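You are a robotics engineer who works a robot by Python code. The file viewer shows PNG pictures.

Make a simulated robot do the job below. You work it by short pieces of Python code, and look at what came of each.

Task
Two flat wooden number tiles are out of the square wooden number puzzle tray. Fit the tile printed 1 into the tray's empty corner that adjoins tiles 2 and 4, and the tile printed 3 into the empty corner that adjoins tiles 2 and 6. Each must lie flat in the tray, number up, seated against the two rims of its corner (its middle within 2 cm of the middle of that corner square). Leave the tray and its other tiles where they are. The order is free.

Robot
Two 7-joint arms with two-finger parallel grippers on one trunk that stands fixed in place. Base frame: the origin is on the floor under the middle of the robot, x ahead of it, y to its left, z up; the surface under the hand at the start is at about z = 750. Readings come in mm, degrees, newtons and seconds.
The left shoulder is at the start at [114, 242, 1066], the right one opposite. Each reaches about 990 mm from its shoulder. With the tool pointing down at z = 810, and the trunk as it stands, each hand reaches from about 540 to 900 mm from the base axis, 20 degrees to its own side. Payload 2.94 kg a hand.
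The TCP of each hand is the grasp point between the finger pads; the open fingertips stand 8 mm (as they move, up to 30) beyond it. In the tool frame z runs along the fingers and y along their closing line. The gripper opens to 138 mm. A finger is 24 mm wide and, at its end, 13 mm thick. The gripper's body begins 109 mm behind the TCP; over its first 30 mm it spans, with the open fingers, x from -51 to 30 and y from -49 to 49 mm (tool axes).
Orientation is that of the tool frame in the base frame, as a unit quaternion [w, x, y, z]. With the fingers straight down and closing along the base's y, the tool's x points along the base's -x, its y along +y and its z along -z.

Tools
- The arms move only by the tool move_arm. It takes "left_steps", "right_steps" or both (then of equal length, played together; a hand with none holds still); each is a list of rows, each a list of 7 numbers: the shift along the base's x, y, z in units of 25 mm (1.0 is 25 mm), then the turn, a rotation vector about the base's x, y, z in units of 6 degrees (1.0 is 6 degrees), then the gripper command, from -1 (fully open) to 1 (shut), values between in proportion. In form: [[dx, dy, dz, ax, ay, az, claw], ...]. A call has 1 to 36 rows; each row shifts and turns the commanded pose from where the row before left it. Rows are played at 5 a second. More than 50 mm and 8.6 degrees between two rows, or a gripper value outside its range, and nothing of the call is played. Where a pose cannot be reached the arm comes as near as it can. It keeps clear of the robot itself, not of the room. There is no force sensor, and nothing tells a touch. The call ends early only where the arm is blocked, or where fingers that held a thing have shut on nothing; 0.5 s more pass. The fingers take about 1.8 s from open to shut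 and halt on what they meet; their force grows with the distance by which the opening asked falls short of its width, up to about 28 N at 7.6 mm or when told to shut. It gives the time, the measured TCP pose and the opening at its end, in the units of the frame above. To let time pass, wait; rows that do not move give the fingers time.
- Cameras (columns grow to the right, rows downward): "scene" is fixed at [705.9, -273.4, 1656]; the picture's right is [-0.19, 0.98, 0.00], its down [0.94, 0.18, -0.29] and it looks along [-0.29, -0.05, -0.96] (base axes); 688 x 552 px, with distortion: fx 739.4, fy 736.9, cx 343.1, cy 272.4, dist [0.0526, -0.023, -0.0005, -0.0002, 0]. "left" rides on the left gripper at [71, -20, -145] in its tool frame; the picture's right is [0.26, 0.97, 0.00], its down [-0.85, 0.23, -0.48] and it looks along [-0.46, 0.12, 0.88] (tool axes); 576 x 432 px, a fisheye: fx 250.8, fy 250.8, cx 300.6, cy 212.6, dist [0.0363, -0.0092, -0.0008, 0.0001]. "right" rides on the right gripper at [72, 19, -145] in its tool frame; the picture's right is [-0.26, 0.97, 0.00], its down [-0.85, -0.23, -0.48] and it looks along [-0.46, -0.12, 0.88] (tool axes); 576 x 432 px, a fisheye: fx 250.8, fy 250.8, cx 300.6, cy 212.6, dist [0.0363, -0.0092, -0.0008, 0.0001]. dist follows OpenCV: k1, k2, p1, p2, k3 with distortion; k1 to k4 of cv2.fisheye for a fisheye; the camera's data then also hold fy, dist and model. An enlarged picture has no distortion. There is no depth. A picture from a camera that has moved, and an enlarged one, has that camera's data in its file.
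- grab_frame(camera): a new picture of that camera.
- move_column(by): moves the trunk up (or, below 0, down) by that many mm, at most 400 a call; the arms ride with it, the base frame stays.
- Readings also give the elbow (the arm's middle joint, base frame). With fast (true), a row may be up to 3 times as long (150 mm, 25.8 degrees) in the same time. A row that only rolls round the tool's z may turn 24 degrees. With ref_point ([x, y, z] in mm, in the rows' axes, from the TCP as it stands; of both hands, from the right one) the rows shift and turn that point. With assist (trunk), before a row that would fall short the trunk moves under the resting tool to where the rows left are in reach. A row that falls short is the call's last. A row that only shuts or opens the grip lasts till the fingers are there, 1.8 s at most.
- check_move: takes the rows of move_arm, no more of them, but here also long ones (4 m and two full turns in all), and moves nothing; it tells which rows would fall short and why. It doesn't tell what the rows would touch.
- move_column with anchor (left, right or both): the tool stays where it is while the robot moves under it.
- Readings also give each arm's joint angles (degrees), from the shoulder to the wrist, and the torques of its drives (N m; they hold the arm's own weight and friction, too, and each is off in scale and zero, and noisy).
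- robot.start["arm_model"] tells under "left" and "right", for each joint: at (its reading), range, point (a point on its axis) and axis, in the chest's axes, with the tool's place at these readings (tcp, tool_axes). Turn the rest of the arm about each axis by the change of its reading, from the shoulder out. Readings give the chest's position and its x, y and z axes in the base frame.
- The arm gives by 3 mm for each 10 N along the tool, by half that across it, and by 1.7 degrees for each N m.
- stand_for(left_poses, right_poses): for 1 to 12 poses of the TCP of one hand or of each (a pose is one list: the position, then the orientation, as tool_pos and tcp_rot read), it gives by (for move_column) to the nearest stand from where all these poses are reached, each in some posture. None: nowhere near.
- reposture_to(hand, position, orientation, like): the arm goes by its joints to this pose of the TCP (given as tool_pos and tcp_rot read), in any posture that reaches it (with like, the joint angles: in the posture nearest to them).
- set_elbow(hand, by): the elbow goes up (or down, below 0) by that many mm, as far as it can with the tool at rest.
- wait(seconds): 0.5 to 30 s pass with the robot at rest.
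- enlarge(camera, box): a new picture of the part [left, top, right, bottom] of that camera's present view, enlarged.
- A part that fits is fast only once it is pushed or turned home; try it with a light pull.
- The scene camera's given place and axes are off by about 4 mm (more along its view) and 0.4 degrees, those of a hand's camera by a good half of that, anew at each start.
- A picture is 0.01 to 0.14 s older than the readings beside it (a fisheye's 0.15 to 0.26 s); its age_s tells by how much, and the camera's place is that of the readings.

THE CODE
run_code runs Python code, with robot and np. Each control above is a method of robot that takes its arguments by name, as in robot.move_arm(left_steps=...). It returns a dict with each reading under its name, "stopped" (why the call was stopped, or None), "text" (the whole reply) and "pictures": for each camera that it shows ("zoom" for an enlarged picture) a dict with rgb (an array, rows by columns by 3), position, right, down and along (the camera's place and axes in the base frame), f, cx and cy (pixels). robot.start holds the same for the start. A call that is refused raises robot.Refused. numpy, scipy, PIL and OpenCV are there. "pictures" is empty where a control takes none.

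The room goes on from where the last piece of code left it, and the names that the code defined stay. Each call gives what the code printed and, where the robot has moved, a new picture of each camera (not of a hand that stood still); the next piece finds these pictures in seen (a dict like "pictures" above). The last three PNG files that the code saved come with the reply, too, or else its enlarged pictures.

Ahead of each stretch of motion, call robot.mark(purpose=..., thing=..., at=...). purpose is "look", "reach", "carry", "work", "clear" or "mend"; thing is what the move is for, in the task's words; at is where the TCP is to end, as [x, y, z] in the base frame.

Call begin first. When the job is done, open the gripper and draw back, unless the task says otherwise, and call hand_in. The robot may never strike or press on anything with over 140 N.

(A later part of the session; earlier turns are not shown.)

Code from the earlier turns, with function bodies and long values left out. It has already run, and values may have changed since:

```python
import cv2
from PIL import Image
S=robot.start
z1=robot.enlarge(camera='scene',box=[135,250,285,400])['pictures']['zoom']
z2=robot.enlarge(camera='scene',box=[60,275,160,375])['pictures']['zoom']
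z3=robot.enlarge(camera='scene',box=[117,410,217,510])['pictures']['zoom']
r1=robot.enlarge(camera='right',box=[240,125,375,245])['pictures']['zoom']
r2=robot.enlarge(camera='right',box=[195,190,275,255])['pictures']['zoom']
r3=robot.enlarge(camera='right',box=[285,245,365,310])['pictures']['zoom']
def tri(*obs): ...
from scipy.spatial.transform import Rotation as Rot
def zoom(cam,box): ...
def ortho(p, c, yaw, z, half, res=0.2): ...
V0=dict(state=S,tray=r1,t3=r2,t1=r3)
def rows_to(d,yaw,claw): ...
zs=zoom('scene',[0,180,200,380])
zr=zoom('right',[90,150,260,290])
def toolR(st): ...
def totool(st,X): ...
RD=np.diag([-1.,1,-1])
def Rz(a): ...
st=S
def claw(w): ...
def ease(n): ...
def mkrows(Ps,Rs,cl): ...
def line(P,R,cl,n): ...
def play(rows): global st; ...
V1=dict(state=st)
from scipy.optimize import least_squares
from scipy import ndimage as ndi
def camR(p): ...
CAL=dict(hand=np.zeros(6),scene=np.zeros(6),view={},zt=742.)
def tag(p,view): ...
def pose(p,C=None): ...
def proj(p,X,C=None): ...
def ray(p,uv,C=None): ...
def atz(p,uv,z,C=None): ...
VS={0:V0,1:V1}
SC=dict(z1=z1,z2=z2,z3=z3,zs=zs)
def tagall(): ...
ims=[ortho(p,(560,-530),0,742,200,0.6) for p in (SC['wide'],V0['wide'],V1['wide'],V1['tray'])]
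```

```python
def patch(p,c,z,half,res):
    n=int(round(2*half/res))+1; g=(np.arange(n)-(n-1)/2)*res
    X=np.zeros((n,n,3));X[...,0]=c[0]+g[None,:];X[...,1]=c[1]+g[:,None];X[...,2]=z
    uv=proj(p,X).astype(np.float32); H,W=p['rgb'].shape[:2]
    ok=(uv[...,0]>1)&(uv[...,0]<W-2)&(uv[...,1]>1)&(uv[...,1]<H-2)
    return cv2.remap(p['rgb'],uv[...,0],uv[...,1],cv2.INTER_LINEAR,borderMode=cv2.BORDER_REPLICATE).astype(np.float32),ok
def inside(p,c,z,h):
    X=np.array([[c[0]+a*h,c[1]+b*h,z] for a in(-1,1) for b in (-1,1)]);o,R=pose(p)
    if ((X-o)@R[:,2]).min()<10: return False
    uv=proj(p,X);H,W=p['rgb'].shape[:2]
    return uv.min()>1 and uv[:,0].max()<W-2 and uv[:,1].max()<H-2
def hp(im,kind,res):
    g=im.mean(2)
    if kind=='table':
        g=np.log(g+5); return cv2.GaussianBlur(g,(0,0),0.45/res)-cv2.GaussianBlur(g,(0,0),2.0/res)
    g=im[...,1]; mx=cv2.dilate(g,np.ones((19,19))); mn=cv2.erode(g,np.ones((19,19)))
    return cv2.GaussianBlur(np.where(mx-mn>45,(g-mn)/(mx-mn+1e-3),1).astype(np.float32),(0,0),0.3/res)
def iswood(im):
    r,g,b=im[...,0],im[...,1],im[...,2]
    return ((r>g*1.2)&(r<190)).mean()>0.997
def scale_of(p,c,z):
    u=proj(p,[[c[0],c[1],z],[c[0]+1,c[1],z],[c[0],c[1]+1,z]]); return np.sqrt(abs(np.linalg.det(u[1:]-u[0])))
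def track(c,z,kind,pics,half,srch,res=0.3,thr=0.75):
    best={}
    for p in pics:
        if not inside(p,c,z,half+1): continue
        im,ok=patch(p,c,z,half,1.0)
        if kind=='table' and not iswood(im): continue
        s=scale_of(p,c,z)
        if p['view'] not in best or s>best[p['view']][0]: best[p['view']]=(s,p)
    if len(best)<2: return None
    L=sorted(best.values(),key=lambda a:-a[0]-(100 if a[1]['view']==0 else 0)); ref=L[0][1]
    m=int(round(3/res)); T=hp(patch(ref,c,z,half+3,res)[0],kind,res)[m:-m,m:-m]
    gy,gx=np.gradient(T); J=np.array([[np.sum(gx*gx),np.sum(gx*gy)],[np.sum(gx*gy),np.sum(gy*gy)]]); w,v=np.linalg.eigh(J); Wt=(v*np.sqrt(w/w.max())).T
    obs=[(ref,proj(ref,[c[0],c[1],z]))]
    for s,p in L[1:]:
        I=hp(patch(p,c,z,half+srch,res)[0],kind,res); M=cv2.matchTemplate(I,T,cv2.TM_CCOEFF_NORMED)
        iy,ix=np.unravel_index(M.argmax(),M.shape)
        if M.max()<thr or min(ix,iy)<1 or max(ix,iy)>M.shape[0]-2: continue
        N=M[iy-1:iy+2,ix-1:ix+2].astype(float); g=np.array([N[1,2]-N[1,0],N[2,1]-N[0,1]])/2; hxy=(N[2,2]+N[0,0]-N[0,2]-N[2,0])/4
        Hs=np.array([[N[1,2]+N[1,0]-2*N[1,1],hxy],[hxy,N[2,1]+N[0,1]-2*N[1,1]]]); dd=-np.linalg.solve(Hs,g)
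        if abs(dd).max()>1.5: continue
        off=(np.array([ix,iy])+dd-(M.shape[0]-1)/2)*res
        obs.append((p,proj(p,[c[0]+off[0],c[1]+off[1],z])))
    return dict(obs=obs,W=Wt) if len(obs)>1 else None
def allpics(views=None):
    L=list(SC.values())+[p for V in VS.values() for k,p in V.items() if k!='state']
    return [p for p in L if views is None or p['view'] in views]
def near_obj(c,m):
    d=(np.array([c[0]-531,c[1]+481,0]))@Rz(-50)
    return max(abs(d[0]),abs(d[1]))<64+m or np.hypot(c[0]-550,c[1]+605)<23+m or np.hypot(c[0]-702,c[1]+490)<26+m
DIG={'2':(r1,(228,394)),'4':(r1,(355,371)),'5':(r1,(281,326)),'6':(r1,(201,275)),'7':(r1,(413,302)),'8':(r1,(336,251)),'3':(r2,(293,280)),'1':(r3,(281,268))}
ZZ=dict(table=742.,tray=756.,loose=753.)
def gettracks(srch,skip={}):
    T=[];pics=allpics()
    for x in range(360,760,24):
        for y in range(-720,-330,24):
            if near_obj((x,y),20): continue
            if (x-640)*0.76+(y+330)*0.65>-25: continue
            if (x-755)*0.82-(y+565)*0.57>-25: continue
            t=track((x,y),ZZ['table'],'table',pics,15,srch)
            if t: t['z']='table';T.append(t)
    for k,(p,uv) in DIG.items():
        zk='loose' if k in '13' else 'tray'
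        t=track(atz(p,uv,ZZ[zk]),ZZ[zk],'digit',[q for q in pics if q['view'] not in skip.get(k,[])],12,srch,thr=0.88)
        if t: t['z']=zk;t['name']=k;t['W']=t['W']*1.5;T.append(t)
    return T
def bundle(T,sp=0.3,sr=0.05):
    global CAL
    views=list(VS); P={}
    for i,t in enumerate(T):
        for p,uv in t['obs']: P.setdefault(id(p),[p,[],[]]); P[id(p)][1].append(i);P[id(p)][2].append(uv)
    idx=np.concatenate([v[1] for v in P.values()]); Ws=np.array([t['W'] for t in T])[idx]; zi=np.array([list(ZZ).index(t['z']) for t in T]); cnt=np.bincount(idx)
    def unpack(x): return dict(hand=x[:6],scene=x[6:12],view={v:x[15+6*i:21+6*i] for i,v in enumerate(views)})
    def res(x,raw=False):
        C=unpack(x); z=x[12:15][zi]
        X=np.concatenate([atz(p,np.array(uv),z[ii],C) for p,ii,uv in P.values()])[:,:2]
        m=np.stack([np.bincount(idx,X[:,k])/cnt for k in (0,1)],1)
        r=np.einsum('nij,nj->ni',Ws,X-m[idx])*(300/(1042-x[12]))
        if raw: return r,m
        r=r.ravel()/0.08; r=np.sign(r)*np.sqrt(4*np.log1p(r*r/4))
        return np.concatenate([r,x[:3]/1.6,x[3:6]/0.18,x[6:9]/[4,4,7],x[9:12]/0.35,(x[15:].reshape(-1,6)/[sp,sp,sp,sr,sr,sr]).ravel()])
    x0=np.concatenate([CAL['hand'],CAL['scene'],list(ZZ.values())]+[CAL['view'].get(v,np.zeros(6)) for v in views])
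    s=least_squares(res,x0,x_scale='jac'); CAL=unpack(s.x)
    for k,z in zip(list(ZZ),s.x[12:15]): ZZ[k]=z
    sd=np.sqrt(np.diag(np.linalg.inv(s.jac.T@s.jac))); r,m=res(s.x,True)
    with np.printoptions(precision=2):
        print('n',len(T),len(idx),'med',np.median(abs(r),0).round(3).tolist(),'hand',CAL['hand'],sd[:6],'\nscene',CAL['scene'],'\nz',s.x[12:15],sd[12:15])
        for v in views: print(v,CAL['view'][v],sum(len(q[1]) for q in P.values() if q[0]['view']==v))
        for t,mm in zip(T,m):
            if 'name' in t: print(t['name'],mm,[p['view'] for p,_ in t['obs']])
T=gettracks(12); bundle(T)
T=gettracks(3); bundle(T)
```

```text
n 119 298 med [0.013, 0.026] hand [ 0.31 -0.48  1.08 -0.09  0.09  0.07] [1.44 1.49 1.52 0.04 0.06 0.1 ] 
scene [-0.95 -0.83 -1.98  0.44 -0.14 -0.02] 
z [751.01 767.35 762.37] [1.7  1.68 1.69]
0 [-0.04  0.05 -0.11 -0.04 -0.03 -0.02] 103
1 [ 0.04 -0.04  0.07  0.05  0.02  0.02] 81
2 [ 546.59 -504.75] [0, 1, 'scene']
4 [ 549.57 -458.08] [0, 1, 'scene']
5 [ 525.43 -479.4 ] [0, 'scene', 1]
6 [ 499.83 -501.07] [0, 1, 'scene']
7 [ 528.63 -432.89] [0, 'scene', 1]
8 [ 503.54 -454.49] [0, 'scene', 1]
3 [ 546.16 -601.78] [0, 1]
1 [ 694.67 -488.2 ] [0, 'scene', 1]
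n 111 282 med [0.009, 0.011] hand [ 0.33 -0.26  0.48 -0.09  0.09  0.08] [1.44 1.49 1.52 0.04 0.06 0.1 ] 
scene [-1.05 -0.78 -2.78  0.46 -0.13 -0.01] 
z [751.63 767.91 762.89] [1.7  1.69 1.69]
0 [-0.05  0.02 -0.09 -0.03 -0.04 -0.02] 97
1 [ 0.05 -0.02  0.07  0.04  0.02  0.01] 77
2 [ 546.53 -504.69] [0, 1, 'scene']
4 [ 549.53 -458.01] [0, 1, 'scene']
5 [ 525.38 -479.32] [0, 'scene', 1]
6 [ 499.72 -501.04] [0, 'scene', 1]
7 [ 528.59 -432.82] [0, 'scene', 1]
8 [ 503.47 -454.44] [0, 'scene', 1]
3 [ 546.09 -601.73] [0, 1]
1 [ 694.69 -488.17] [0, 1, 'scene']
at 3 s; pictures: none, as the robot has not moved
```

```python
np.set_printoptions(precision=2,suppress=True,linewidth=150)
for n,a,b in [('A',(111,202),(53,357)),('B',(416,43),(234,83)),('C',(573,333),(514,284)),('D',(258,502),(316,513))]:
    print(n,*tri((z1,a),(r1,b)))
from PIL import ImageDraw
TC=np.array([525.4,-479.3,0]); TY=-50.0
def t2b(u,v,z=0):
    a=np.radians(TY); return TC+np.multiply.outer(u,np.array([np.sin(a),-np.cos(a),0]))+np.multiply.outer(v,np.array([np.cos(a),np.sin(a),0]))+np.array([0,0,z])
def b2t(X):
    a=np.radians(TY); d=np.asarray(X)-TC; return np.stack([d@[np.sin(a),-np.cos(a),0],d@[np.cos(a),np.sin(a),0],d[...,2]],-1)
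ims=[ortho(p,t2b(30,30),TY,767.9,35,0.1) for p in (SC['sp3'],V0['p3'],V1['p3'])]
ims2=[ortho(p,t2b(-30,30),TY,767.9,35,0.1) for p in (SC['sp1'],V0['p1'],V1['p1'])]
Image.fromarray(np.hstack([ims[0],ims[2]])).save('o.png')
Image.fromarray(np.hstack([ims2[0],ims2[1]])).save('o2.png')
Image.fromarray(ortho(SC['stray'],TC,TY,767.9,65,0.1)).save('o3.png')
```

```text
A [ 517.7  -562.69  763.02] [0.09 0.09]
B [ 442.24 -473.04  763.27] [0.07 0.07]
C [ 533.16 -397.    763.38] [0.21 0.21]
D [ 608.43 -486.81  764.24] [0.37 0.37]
at 3 s; pictures: o.png, o2.png, o3.png
```

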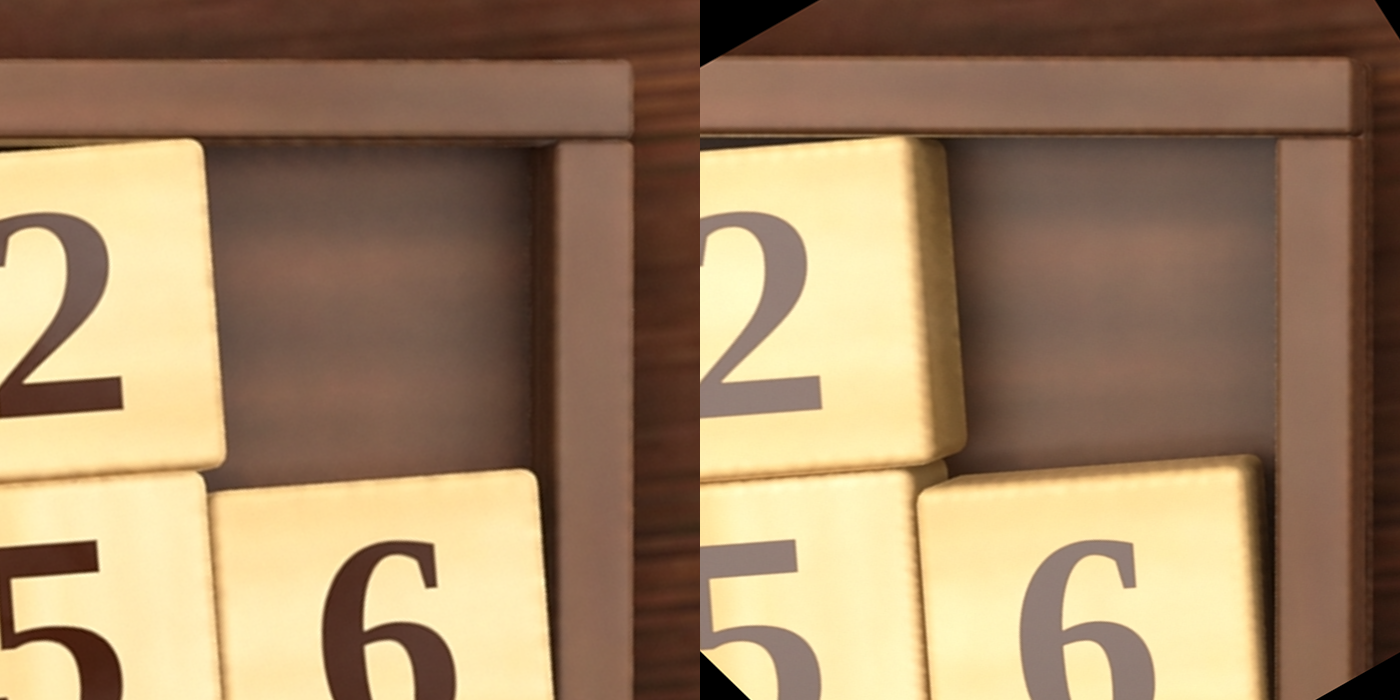

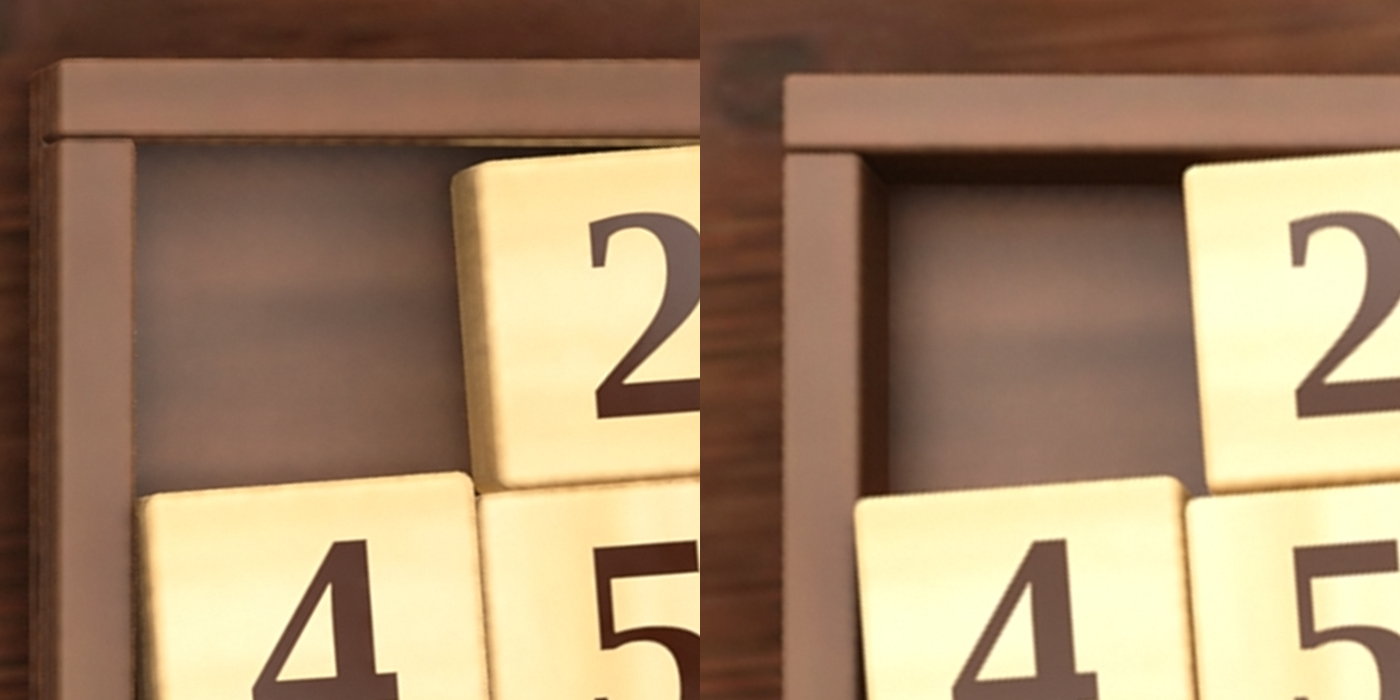

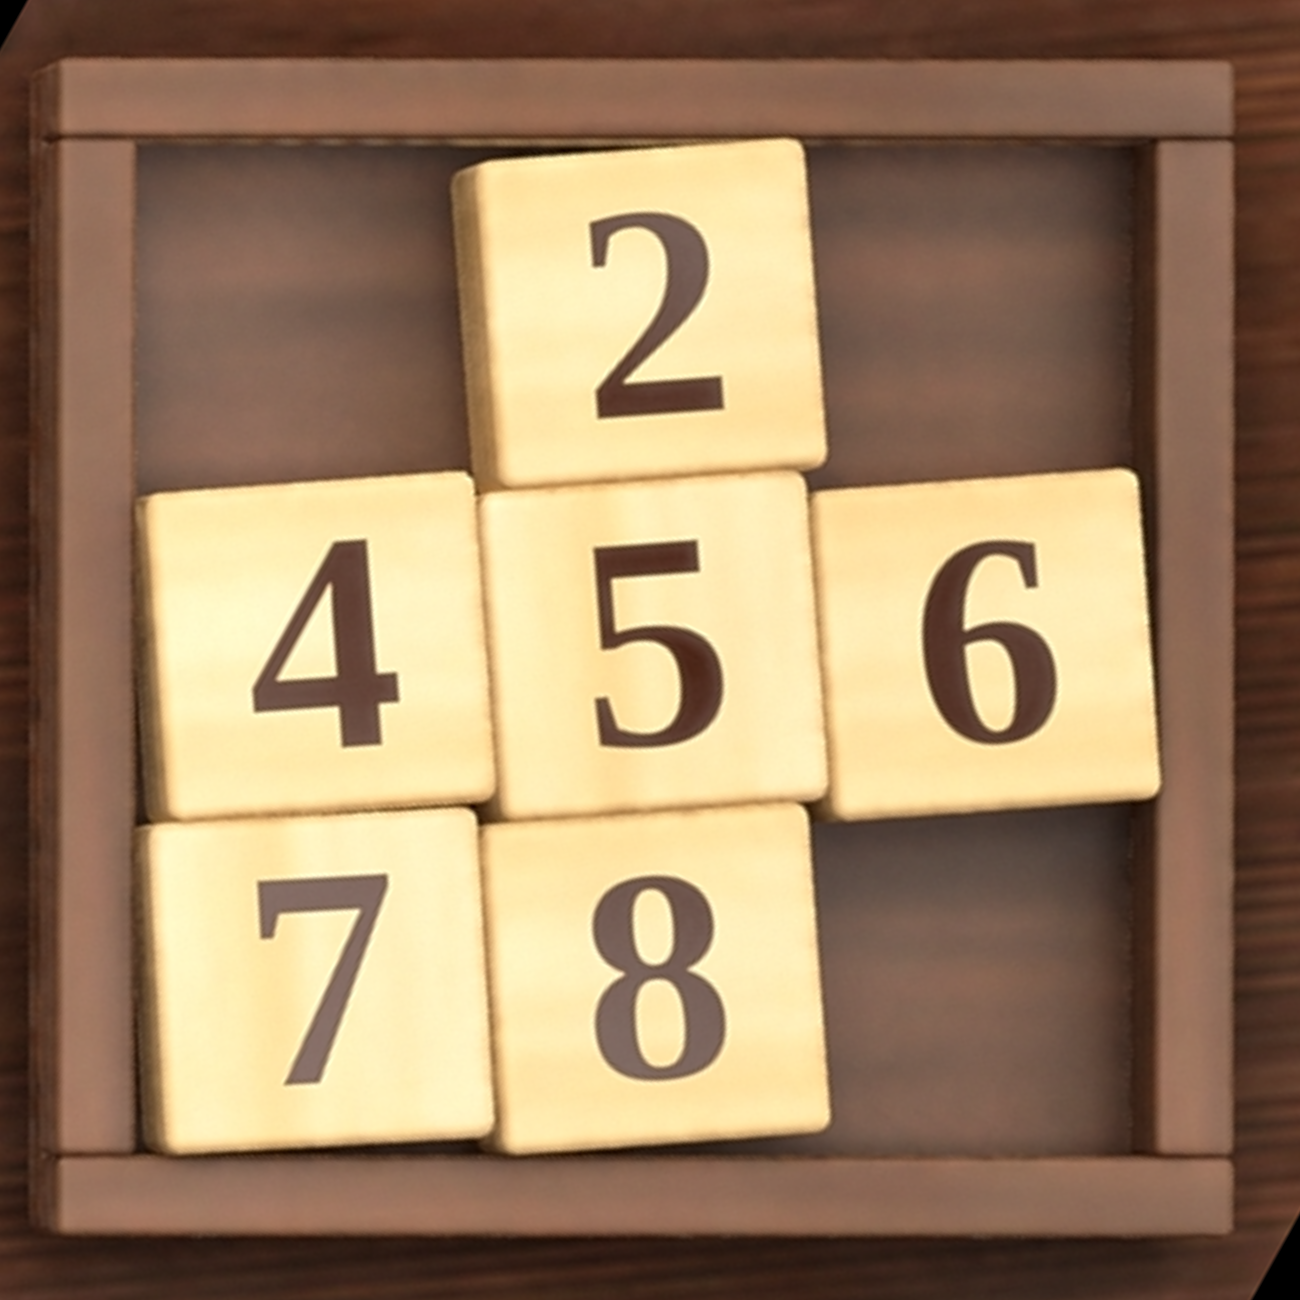

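```python
fl=tag(zoom('right',[225,180,295,250]),1); fr=tag(zoom('right',[315,160,385,230]),1)
sf2=tag(zoom('scene',[90,300,140,345]),'scene')
```

```text
at 3 s; pictures: 031_zoom.png, 032_zoom.png, 033_zoom.png
```

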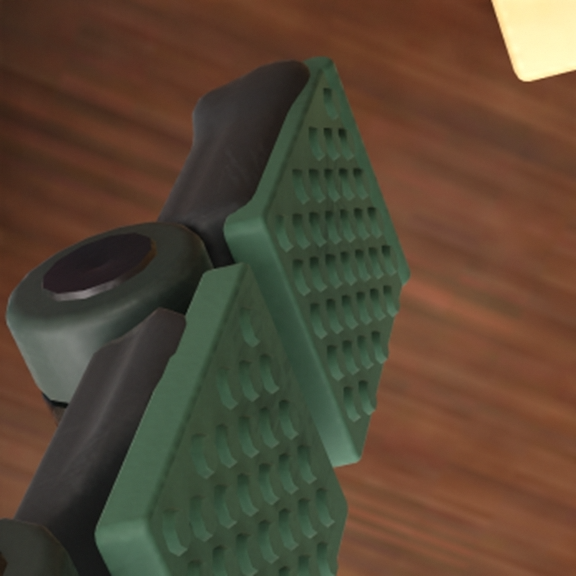

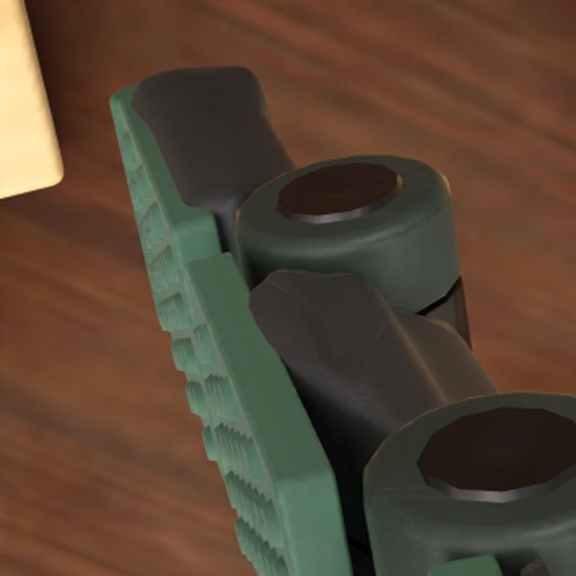

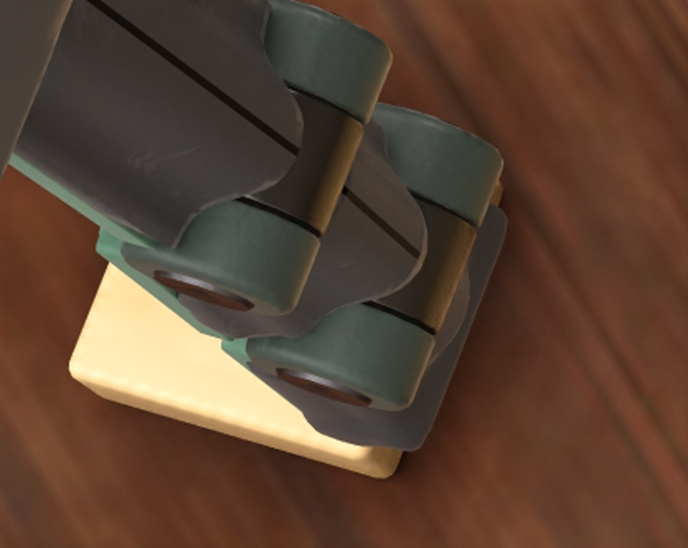

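```python
print(V1['state']['right_tcp_rot'])
def toolpose(v):
    # tool pose from the camera's data (finer than the quaternion), with fitted reading noise
    s=VS[v]['state']; p=s['pictures']['right']; Rc=camR(p)
    R=Rc@RCT.T; o=np.array(s['right_tool_pos'],float)
    if v in CAL['view']:
        e=CAL['view'][v]; R=Rot.from_rotvec(np.radians(e[3:])).as_matrix()@R; o=o+e[:3]
    return o,R
Ms=[toolR(V['state']).T@camR(V['state']['pictures']['right']) for V in VS.values()]
RCT=Rot.from_matrix(Ms).mean().as_matrix()
for v in VS:
    s=VS[v]['state']; print((s['pictures']['right']['position']-s['right_tool_pos'])@(camR(s['pictures']['right'])@RCT.T))
def tray_(p,uv):
    o,d=ray(p,uv); t,R=toolpose(p['view'] if p['view']!='scene' else 1); return (o-t)@R,d@R
def tat(p,uv,ax,val):
    o,d=tray_(p,uv); return o+d*(val-o[ax])/d[ax]
for n,p,uv in [('L tip near',fl,(330,57)),('L tip far',fl,(412,277)),('R tip near',fr,(108,94)),('L root near',fl,(262,220)),('L root far',fl,(361,461)),('R root near',fr,(172,224))]:
    print(n,[tat(p,uv,2,z) for z in ((15,20,25,30) if 'tip' in n else (-20,-15,-10,-5))])
for n,uv in [('open near',(65,228)),('open far',(162,413))]: print(n,[tat(r2,uv,2,z) for z in (0,4,8)])
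print('pivot',[tat(fl,(98,262),0,x) for x in (11,13,15)],[tat(fr,(338,189),0,x) for x in (11,13,15)])
print('pivot scene',[tat(sf2,(322,389),0,-x) for x in (11,13,15)])
print('outer tip hand',[tat(fr,(250,66),2,z) for z in (15,20,25,30)])
print('outer tip scene',[tat(sf2,(508,218),2,z) for z in (15,20,25,30)],[tat(sf2,(420,449),2,z) for z in (15,20,25,30)])
```

```text
[0.0, 0.047, 0.999, -0.003]
Traceback (most recent call last):
  File "code13", line 10, in <module>
    Ms=[toolR(V['state']).T@camR(V['state']['pictures']['right']) for V in VS.values()]
                                 ~~~~~~~~~~~~~~~~~~~~~~^^^^^^^^^
KeyError: 'right'
at 3 s; pictures: none, as the robot has not moved
```

```python
def anyp(v): return next(p for k,p in VS[v].items() if k!='state')
def toolpose(v):
    s=VS[v]['state']; R=camR(anyp(v))@RCT.T; o=np.array(s['right_tool_pos'],float)
    if v in CAL['view']:
        e=CAL['view'][v]; R=Rot.from_rotvec(np.radians(e[3:])).as_matrix()@R; o=o+e[:3]
    return o,R
RCT=Rot.from_matrix([toolR(VS[v]['state']).T@camR(anyp(v)) for v in VS]).mean().as_matrix()
print(RCT.round(4).tolist())
for v in VS:
    print((anyp(v)['position']-VS[v]['state']['right_tool_pos'])@(camR(anyp(v))@RCT.T))
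def tray_(p,uv):
    o,d=ray(p,uv); t,R=toolpose(p['view'] if p['view']!='scene' else 1); return (o-t)@R,d@R
def tat(p,uv,ax,val):
    o,d=tray_(p,uv); return o+d*(val-o[ax])/d[ax]
for n,p,uv in [('L tip near',fl,(330,57)),('L tip far',fl,(412,277)),('R tip near',fr,(108,94)),('L root near',fl,(262,220)),('L root far',fl,(361,461)),('R root near',fr,(172,224))]:
    print(n,*[tat(p,uv,2,z) for z in ((15,20,25,30) if 'tip' in n else (-20,-15,-10,-5))])
for n,uv in [('open near',(65,228)),('open far',(162,413))]: print(n,*[tat(r2,uv,2,z) for z in (0,4,8)])
print('pivot',*[tat(fl,(98,262),0,x) for x in (11,13,15)],*[tat(fr,(338,189),0,x) for x in (11,13,15)])
print('pivot scene',*[tat(sf2,(322,389),0,-x) for x in (11,13,15)])
print('outer tip hand',*[tat(fr,(250,66),2,z) for z in (15,20,25,30)])
print('outer tip scene',*[tat(sf2,(508,218),2,z) for z in (15,20,25,30)],*[tat(sf2,(420,449),2,z) for z in (15,20,25,30)])
```

```text
[[-0.261, -0.8491, -0.4593], [0.9653, -0.2295, -0.1242], [0.0, -0.4758, 0.8795]]
[  71.41   20.48 -145.57]
[  71.64   19.2  -144.93]
L tip near [ 14.47 -21.56  15.  ] [ 12.68 -22.85  20.  ] [ 10.89 -24.14  25.  ] [  9.1  -25.43  30.  ]
L tip far [ -7.98 -21.45  15.  ] [-10.47 -22.73  20.  ] [-12.97 -24.02  25.  ] [-15.47 -25.3   30.  ]
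R tip near [14.58 23.85 15.  ] [12.79 23.99 20.  ] [11.   24.13 25.  ] [ 9.21 24.26 30.  ]
L root near [ 16.6 -21.2 -20. ] [ 14.39 -22.83 -15.  ] [ 12.18 -24.47 -10.  ] [  9.97 -26.11  -5.  ]
L root far [ -4.52 -21.03 -20.  ] [ -7.57 -22.66 -15.  ] [-10.63 -24.29 -10.  ] [-13.69 -25.92  -5.  ]
R root near [ 16.84  25.2  -20.  ] [ 14.64  25.43 -15.  ] [ 12.44  25.66 -10.  ] [10.24 25.89 -5.  ]
open near [ 11.87 -65.21   0.  ] [ 10.23 -67.59   4.  ] [  8.59 -69.96   8.  ]
open far [-11.3  -65.37   0.  ] [-13.58 -67.75   4.  ] [-15.86 -70.13   8.  ]
pivot [ 11.   -38.88  -7.59] [ 13.   -36.95 -12.11] [ 15.   -35.02 -16.62] [11.   38.28 -7.82] [ 13.    37.66 -12.33] [ 15.    37.04 -16.84]
pivot scene [-11.    26.3   22.74] [-13.    31.88   7.46] [-15.    37.45  -7.82]
outer tip hand [13.84 35.95 15.  ] [12.03 36.47 20.  ] [10.22 36.98 25.  ] [ 8.41 37.5  30.  ]
outer tip scene [ 8.86 40.23 15.  ] [ 9.64 38.47 20.  ] [10.41 36.72 25.  ] [11.19 34.96 30.  ] [-14.91  40.35  15.  ] [-14.27  38.59  20.  ] [-13.63  36.83  25.  ] [-13.    35.08  30.  ]
at 3 s; pictures: none, as the robot has not moved
```

```python
def samp(p,X,ch=1):
    uv=proj(p,X); 
    if 'lin' not in p: p['lin']=p['rgb'].astype(np.float32)
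    return ndi.map_coordinates(p['lin'][...,ch],[uv[...,1],uv[...,0]],order=1,mode='constant',cval=np.nan)
def edgepts(p,c,yaw,z,k,h=16.4,rng=2.0,span=12,sign=-1,minc=40):
    a=np.radians(yaw+90*k); n=np.array([np.cos(a),np.sin(a),0]); t=np.array([-n[1],n[0],0]); c=np.array([c[0],c[1],z])
    ds=np.arange(-rng,rng,0.04); out=[]
    for s_ in np.linspace(-span,span,13):
        X=c+n*(h+ds)[:,None,None]+t*(s_+np.linspace(-1,1,11))[None,:,None]
        v=samp(p,X).mean(1)
        if np.isnan(v).any(): continue
        g=sign*ndi.gaussian_filter1d(v,4,order=1); i=g.argmax()
        if i<10 or i>len(g)-11 or abs(v[i-10]-v[i+10])<minc: continue
        w=np.clip(g[i-8:i+9]-0.4*g[i],0,None); d=(w*ds[i-8:i+9]).sum()/w.sum()
        out.append(c+n*(h+d)+t*s_)
    return np.array(out),n
def faredges(pics,c,yaw,z,sides=range(4),rng=2.0):
    E=[]
    for p in pics:
        o,_=pose(p)
        for k in sides:
            pts,n=edgepts(p,c,yaw,z,k,rng=rng)
            if len(pts)<8: continue
            al=np.arctan2((pts.mean(0)-o)@n,o[2]-z)
            if al>0.02: E.append((k,al,pts,p['view']))
    return E
def eres(E,c,yaw,s,r):
    out=[]
    for k,al,pts,_ in E:
        a=np.radians(yaw+90*k); out.append((pts[:,:2]-c)@[np.cos(a),np.sin(a)]-(s/2-r-r*np.tan(al)+r/np.cos(al)))
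    return out
init={'3':((546.1,-601.7),84.7,[z2,r2,V1['t3']],range(4)),'1':((694.7,-488.2),-121.4,[z3,r3,V1['t1']],range(4))}
tp=[SC['stray'],r1,V1['p3'],V1['p1']]
for k,uv,sd in [('2',(0,33.3),[0,1,3]),('4',(-33.3,0),[0,1]),('6',(33.3,0),[0,2,3]),('8',(0,-33.3),[2,3]),('7',(-33.3,-33.3),[1,2])]:
    init[k]=(t2b(uv[0]+.3,uv[1]+.4)[:2],TY+4.3,tp,sd)
EE={k:faredges(v[2],v[0],v[1],ZZ['loose'] if k in '13' else ZZ['tray'],v[3]) for k,v in init.items()}
ks=list(init)
f=lambda x: np.concatenate([np.concatenate(eres(EE[k],x[2+3*i:4+3*i],x[4+3*i],x[0],x[1])) for i,k in enumerate(ks)])
sol=least_squares(f,np.concatenate([[33,1.2]]+[[*init[k][0],init[k][1]] for k in ks]),loss='cauchy',f_scale=0.08)
print('s,r',sol.x[:2]); TILE={}
for i,k in enumerate(ks):
    x=sol.x[2+3*i:5+3*i]; TILE[k]=x
    print(k,x,b2t([x[0],x[1],0])[:2],[(e[0],e[3],round(np.degrees(e[1])),round(float(np.median(r)),2)) for e,r in zip(EE[k],eres(EE[k],x[:2],x[2],*sol.x[:2]))])
Image.fromarray(ortho(SC['stray'],TC,TY,763.6,65,0.1)).save('o3.png')
Image.fromarray(ortho(r1,TC,TY,763.6,65,0.1)).save('o2.png')
```

```text
s,r [33.18  1.76]
3 [ 546.45 -601.93   84.57] [ 62.71 107.47] [(1, 'scene', 9, 0.01), (2, 'scene', 22, -0.07), (2, 0, 25, 0.02), (3, 0, 30, 0.01), (2, 1, 10, 0.02), (3, 1, 22, 0.0)]
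1 [ 695.24 -488.71 -121.26] [-124.06  116.38] [(0, 'scene', 13, -0.12), (1, 'scene', 8, 0.02), (1, 0, 42, -0.03), (2, 0, 24, 0.0), (1, 1, 36, 0.01), (2, 1, 44, -0.09)]
2 [ 546.79 -505.39  -45.79] [ 0.38 33.73] [(0, 'scene', 5, -0.02), (3, 'scene', 18, 0.03), (0, 0, 27, -0.02), (1, 0, 16, -0.16), (0, 1, 3, 0.02), (1, 1, 29, 0.08), (0, 1, 3, 0.02), (1, 1, 29, 0.03)]
4 [ 550.67 -458.59  -45.84] [-32.67   0.38] [(0, 'scene', 3, -0.01), (0, 0, 23, 0.0), (1, 0, 22, -0.1), (1, 1, 36, 0.06)]
6 [ 499.86 -501.56  -45.83] [33.87  0.64] [(0, 'scene', 2, -0.02), (3, 'scene', 20, 0.01), (0, 0, 22, 0.02)]
8 [ 503.76 -454.7   -45.74] [  0.77 -32.75] [(2, 'scene', 2, 0.0), (3, 'scene', 18, 0.0)]
7 [ 529.16 -433.11  -46.93] [-32.57 -32.97] [(2, 'scene', 2, -0.0), (1, 0, 22, 0.0)]
at 3 s; pictures: o3.png, o2.png
```

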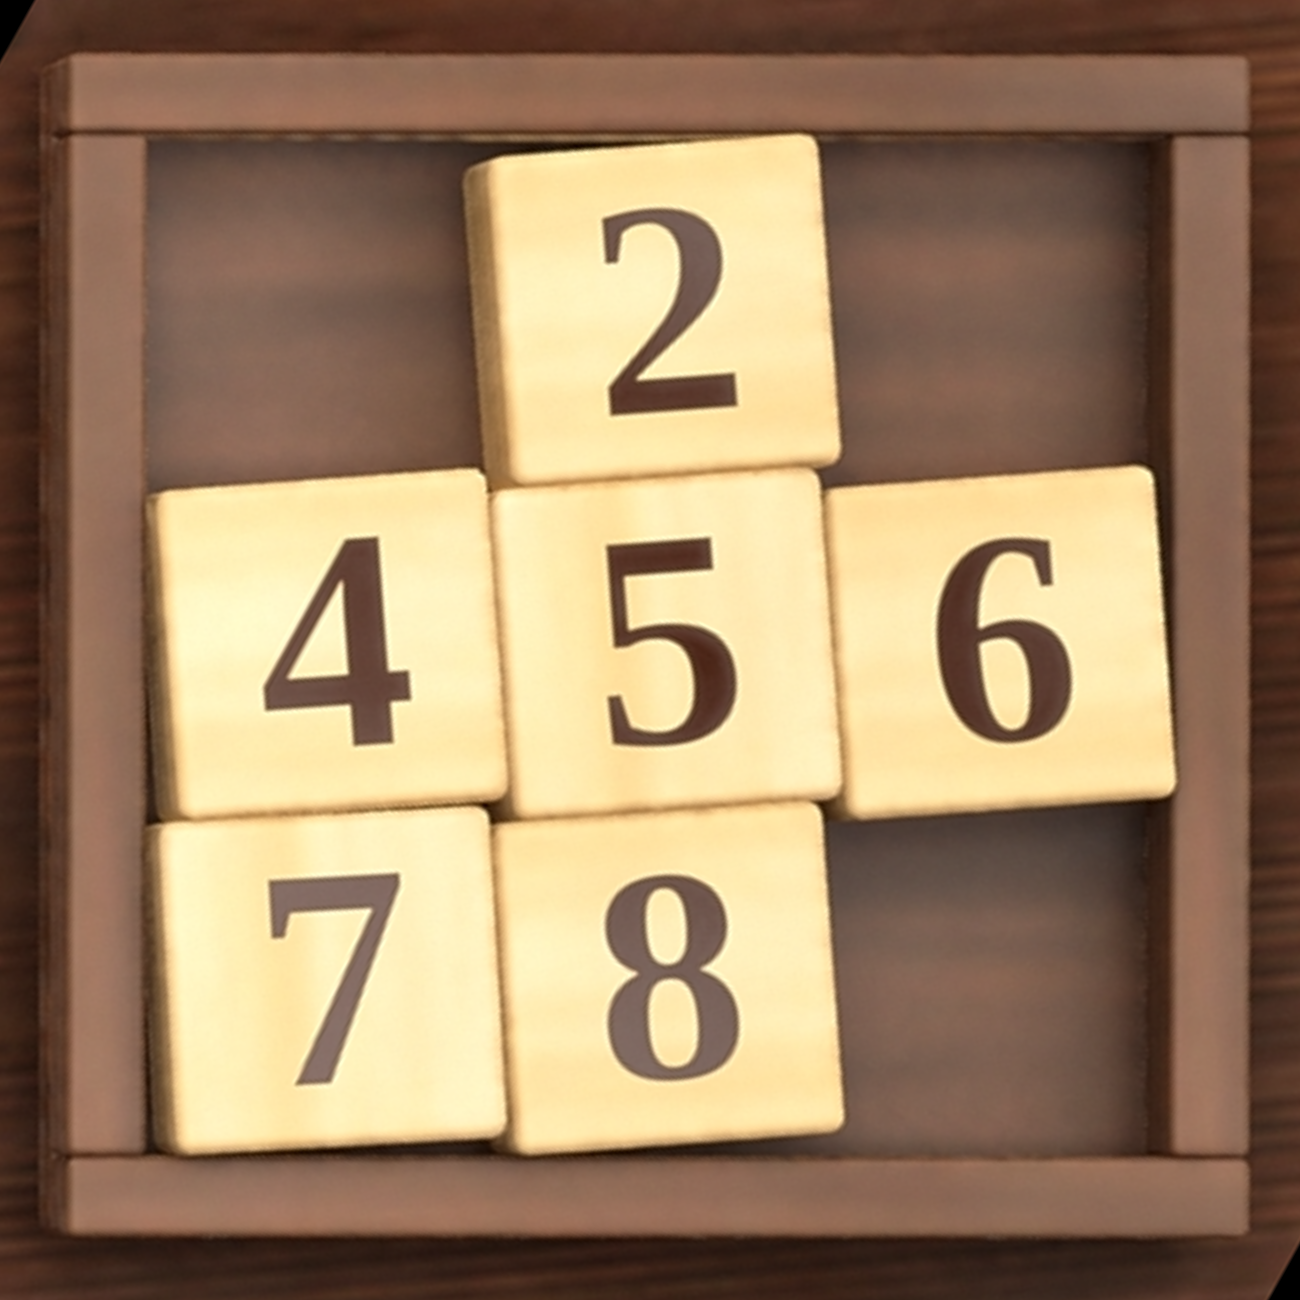

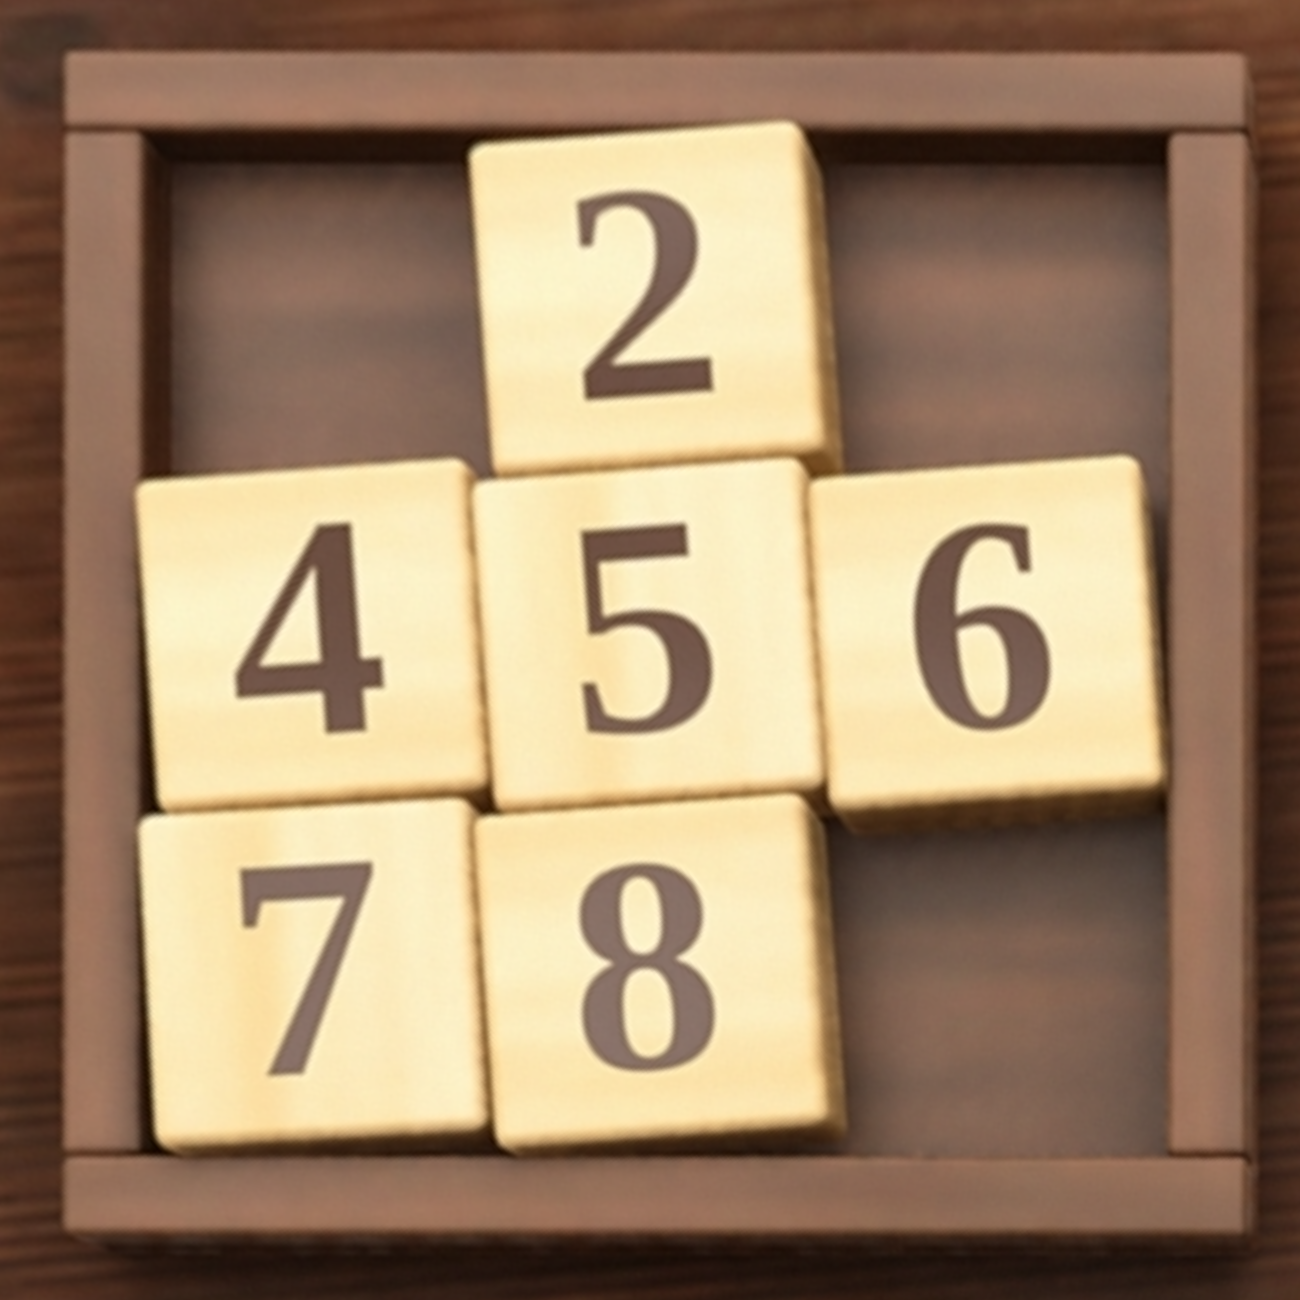

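```python
CT=np.array([71.64,19.2,-144.93])
def toolpose(v):
    p=anyp(v); R=camR(p)@RCT.T; o=p['position']-R@CT
    if v in CAL['view']:
        e=CAL['view'][v]; E=Rot.from_rotvec(np.radians(e[3:])).as_matrix(); c=np.array(VS[v]['state']['right_tool_pos']); R=E@R; o=c+E@(o-c)+e[:3]
    return o,R
def line(P,R,cl,n,frm):
    p0,R0=frm;rv=Rot.from_matrix(R@R0.T).as_rotvec();s=ease(n)
    return mkrows([p0+(np.array(P)-p0)*k for k in s],[Rot.from_rotvec(rv*k).as_matrix()@R0 for k in s],cl)
G3=[545.5,-601.85,784.6]
robot.mark(purpose='reach',thing='tile printed 3',at=G3)
play(line(G3,Rz(-5.43)@RD,claw(48),6,toolpose(1)))
V2=dict(state=st); VS[2]=V2
V2['wide']=zoom('right',[200,10,440,250])
V2['tray']=zoom('right',[350,50,490,190])
V2['t3']=zoom('right',[245,140,365,260])
tagall()
```

```text
t 4.7 stopped None pos [542.9, -601.4, 785.4] ypr [-5.39, 0.24, 0.22] w 48.5 
 q [29.2, 90.3, -18.5, 99.1, 90.7, -88.4, 22.9] 
 tau [16.39, 20.96, 11.86, -3.14, -1.73, 0.26, 0.17]
at 5 s; pictures: scene, right, 035_zoom.png, 036_zoom.png, 037_zoom.png
```

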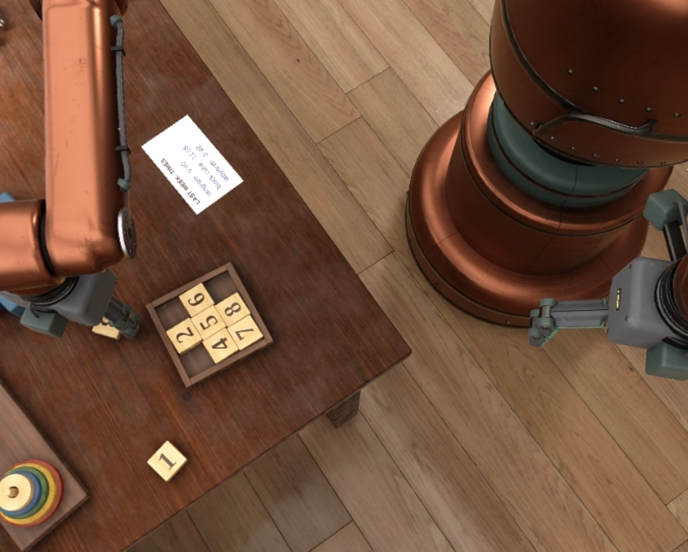

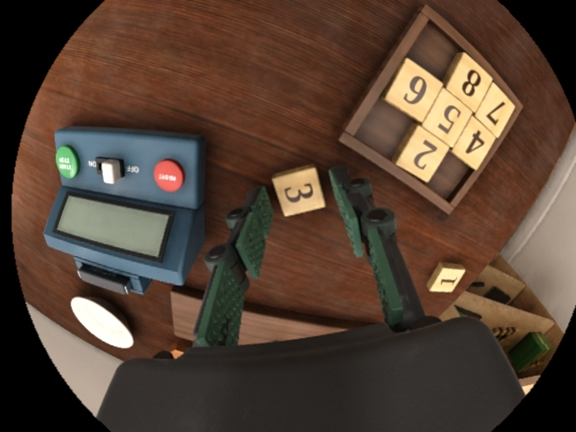

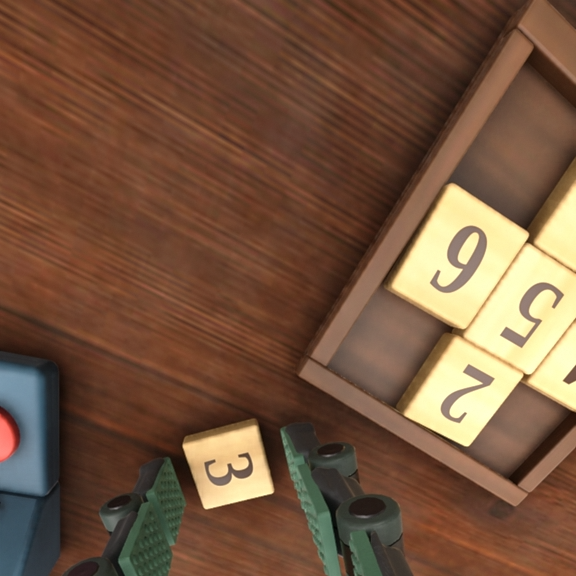

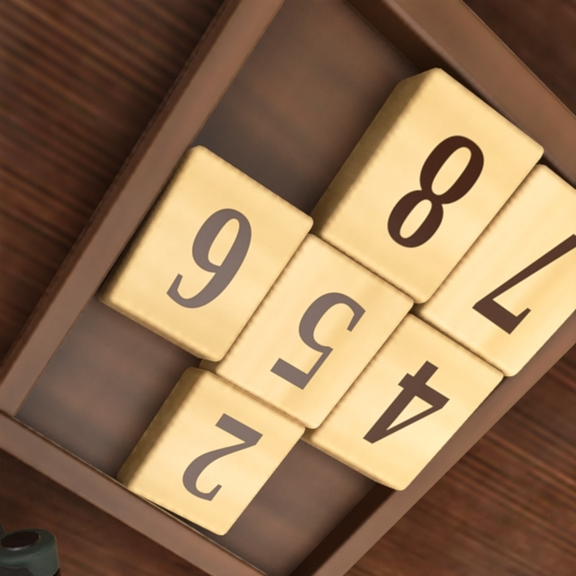

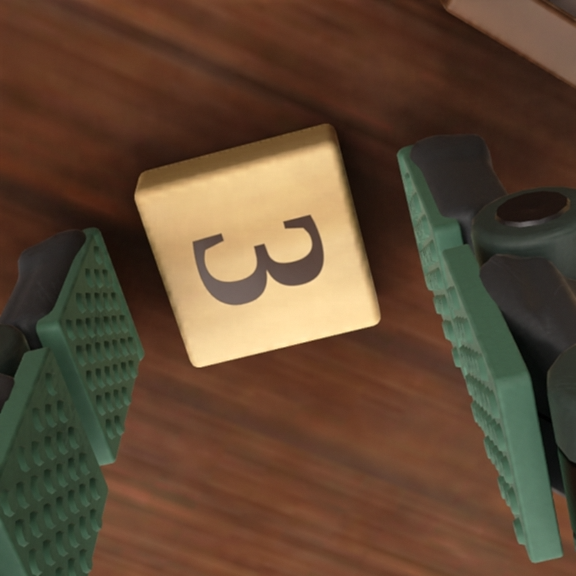

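```python
T=gettracks(4); bundle(T,sp=0.4,sr=0.08)
def ypr(R): return Rot.from_matrix(R@RD.T).as_euler('ZYX',degrees=True)
for v in VS:
    o,R=toolpose(v); print(v,o,ypr(R),VS[v]['state']['right_tool_pos'])
SS,RR=33.15,1.7
def fittile(pics,c,yaw,z,sides=range(4)):
    x=np.array([c[0],c[1],yaw])
    for rng in (3,1.2):
        E=faredges(pics,x[:2],x[2],z,sides,rng)
        x=least_squares(lambda x: np.concatenate(eres(E,x[:2],x[2],SS,RR)),x,loss='cauchy',f_scale=0.1).x
    print('  edges',[(e[0],e[3],round(np.degrees(e[1])),round(float(np.median(r)),2)) for e,r in zip(E,eres(E,x[:2],x[2],SS,RR))])
    return x
x=fittile([z2,r2,V1['t3'],V2['t3']],TILE['3'],TILE['3'][2],ZZ['loose']); print(x)
o,R=toolpose(2); print('tile top centre in tool',(np.array([x[0],x[1],ZZ['loose']])-o)@R)
for n,p,uv in [('L tip near',fl,(330,57)),('L tip far',fl,(412,277)),('R tip near',fr,(108,94))]: print(n,tat(p,uv,2,25))
```

```text
n 111 303 med [0.015, 0.012] hand [ 0.73 -0.26  0.83 -0.1   0.09  0.1 ] [1.45 1.49 1.52 0.05 0.07 0.11] 
scene [ 0.52  0.32 -5.84  0.45 -0.15 -0.01] 
z [749.05 765.44 760.41] [1.69 1.67 1.68]
0 [-0.4   0.36 -0.44 -0.04 -0.03  0.01] 97
1 [ 0.24 -0.37 -0.94  0.03  0.03  0.04] 77
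2 [ 0.15 -0.    1.32  0.02 -0.03 -0.05] 20
2 [ 547.4  -504.33] [0, 1, 'scene', 2]
4 [ 550.42 -457.38] [0, 1, 'scene', 2]
5 [ 526.14 -478.81] [0, 'scene', 2, 1]
6 [ 500.34 -500.65] [0, 2, 'scene', 1]
7 [ 529.37 -432.05] [0, 'scene', 1]
8 [ 504.12 -453.77] [0, 2, 'scene', 1]
3 [ 546.97 -601.91] [0, 2, 1]
1 [ 696.42 -487.7 ] [0, 1, 'scene']
0 [ 455.63 -469.85  948.11] [ 0.03 -0.02  0.02] [455.8, -471.5, 947.9]
1 [ 551.34 -604.37  824.26] [-5.37  0.01 -0.26] [551.1, -604.0, 825.2]
2 [ 545.01 -601.36  787.  ] [-5.36  0.15  0.24] [542.9, -601.4, 785.4]
  edges [(1, 'scene', 9, 0.19), (2, 'scene', 22, -0.05), (2, 0, 25, 0.02), (3, 0, 30, 0.01), (2, 1, 10, 0.05), (3, 1, 22, 0.02), (2, 2, 12, -0.03), (3, 2, 28, 0.01)]
[ 547.4  -602.2    84.57]
tile top centre in tool [-2.53 -0.72 26.59]
L tip near [ 10.7  -23.72  25.  ]
L tip far [-13.12 -23.61  25.  ]
R tip near [10.8  24.46 25.  ]
at 5 s; pictures: none, as the robot has not moved
```

```python
bundle(T,sp=0.8,sr=0.1)
sf3=tag(zoom('scene',[85,290,155,350]),'scene')
fr2=tag(zoom('right',[315,160,385,230]),2)
X,e=tri((fr,(250,66)),(sf2,(508,218))); o,R=toolpose(1); print((X-o)@R,e)
o,R=toolpose(2); print(o,(np.array([x[0],x[1],ZZ['loose']])-o)@R)
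```

```text
n 111 303 med [0.015, 0.011] hand [ 0.18 -0.37  0.72 -0.1   0.09  0.08] [1.48 1.51 1.53 0.06 0.09 0.13] 
scene [ 0.09 -0.35 -4.8   0.44 -0.16 -0.03] 
z [749.34 765.7  760.67] [1.97 1.93 1.95]
0 [-0.39  0.28 -0.63 -0.04 -0.03  0.01] 97
1 [ 0.25 -0.32 -0.97  0.05  0.03  0.04] 77
2 [ 0.14  0.04  1.4   0.01 -0.04 -0.06] 20
2 [ 546.96 -504.84] [0, 1, 'scene', 2]
4 [ 549.95 -457.95] [0, 1, 'scene', 2]
5 [ 525.71 -479.36] [0, 'scene', 2, 1]
6 [ 499.94 -501.18] [0, 2, 'scene', 1]
7 [ 528.91 -432.66] [0, 'scene', 1]
8 [ 503.7  -454.36] [0, 2, 'scene', 1]
3 [ 546.57 -602.31] [0, 2, 1]
1 [ 695.79 -488.17] [0, 1, 'scene']
[10.08 36.83 25.53] [0.03 0.03]
[ 545.   -601.32  787.08] [-2.54 -0.76 26.4 ]
at 5 s; pictures: 039_zoom.png, 040_zoom.png
```

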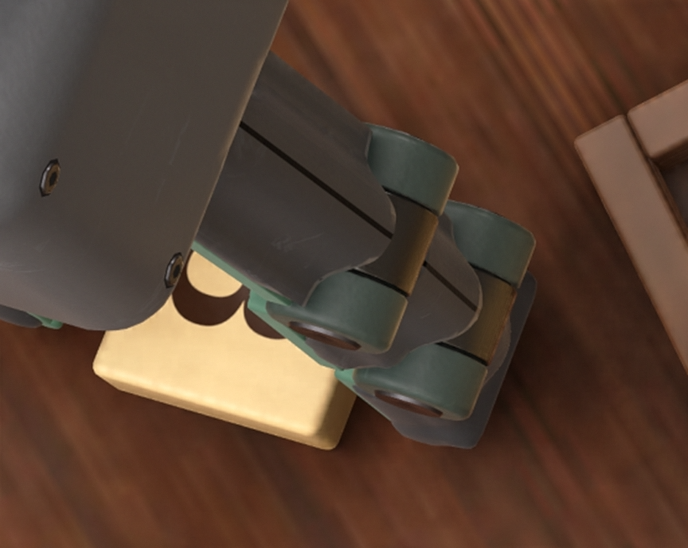

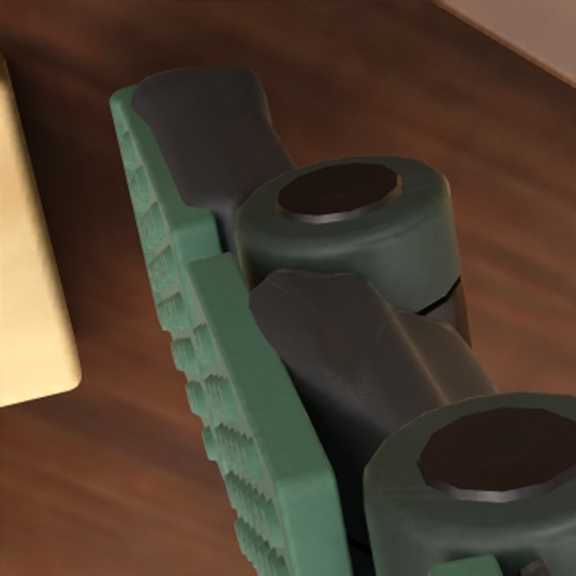

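```python
def rel(d,rv,cl,n):
    s=np.diff(ease(n)); cl=[cl]*n if np.isscalar(cl) else cl
    return [[*map(float,np.array(d)*k/25),*map(float,np.array(rv)*k/6),float(c)] for k,c in zip(s,cl)]
robot.mark(purpose='reach',thing='tile printed 3',at=[546,-602.5,782])
play(rel([1.0,-1.1,-4.6],[0,0,0],claw(38),2))
V3=dict(state=st); VS[3]=V3
V3['wide']=zoom('right',[200,10,440,250])
V3['tray']=zoom('right',[350,50,490,190])
V3['t3']=zoom('right',[252,145,357,250])
tagall()
T=gettracks(4); bundle(T,sp=0.8,sr=0.1)
x=fittile([z2,r2,V1['t3'],V2['t3'],V3['t3']],TILE['3'],TILE['3'][2],ZZ['loose']); print(x)
for v in (2,3):
    o,R=toolpose(v); print(o,ypr(R),'tile top centre in tool',(np.array([x[0],x[1],ZZ['loose']])-o)@R)
Image.fromarray(cv2.resize(V3['t3']['rgb'],None,fx=2,fy=2,interpolation=cv2.INTER_CUBIC)).save('o.png')
```

```text
t 5.4 stopped None pos [545.8, -602.9, 779.7] ypr [-5.39, 0.25, 0.33] w 38.3 
 q [29.4, 89.7, -18.9, 98.6, 90.2, -88.3, 22.6] 
 tau [17.68, 21.08, 11.65, -3.65, -1.72, 0.11, 0.06]
n 113 327 med [0.013, 0.01] hand [ 0.12 -0.45  0.8  -0.12  0.11  0.06] [1.47 1.51 1.53 0.06 0.08 0.13] 
scene [-0.12 -0.42 -4.81  0.43 -0.16 -0.03] 
z [749.47 765.84 760.82] [1.88 1.85 1.86]
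0 [-0.17  0.13 -0.46 -0.04 -0.02 -0.01] 98
1 [ 0.47 -0.45 -0.78  0.05  0.04  0.01] 78
2 [ 0.38 -0.1   1.56  0.03 -0.   -0.07] 21
3 [-0.68  0.43 -0.55 -0.01 -0.07  0.07] 19
2 [ 547.14 -505.  ] [0, 1, 'scene', 3, 2]
4 [ 550.14 -458.11] [0, 1, 'scene', 3, 2]
5 [ 525.92 -479.52] [0, 'scene', 3, 2, 1]
6 [ 500.16 -501.34] [0, 3, 'scene', 2, 1]
7 [ 529.11 -432.82] [0, 'scene', 1]
8 [ 503.92 -454.52] [0, 3, 2, 'scene', 1]
3 [ 546.78 -602.45] [0, 3, 2, 1]
1 [ 695.96 -488.32] [0, 1, 'scene']
  edges [(1, 'scene', 9, 0.14), (2, 'scene', 22, -0.04), (2, 0, 25, 0.02), (3, 0, 30, 0.02), (2, 1, 10, 0.05), (3, 1, 22, 0.02), (2, 2, 12, -0.01), (3, 2, 28, 0.01), (2, 3, 12, -0.01), (3, 3, 28, 0.0)]
[ 547.18 -602.71   84.62]
[ 545.24 -601.46  787.24] [-5.38  0.18  0.24] tile top centre in tool [-2.13 -1.17 26.4 ]
[ 545.27 -602.32  781.87] [-5.38  0.16  0.2 ] tile top centre in tool [-1.99 -0.29 21.04]
at 5 s; pictures: scene, right, o.png
```

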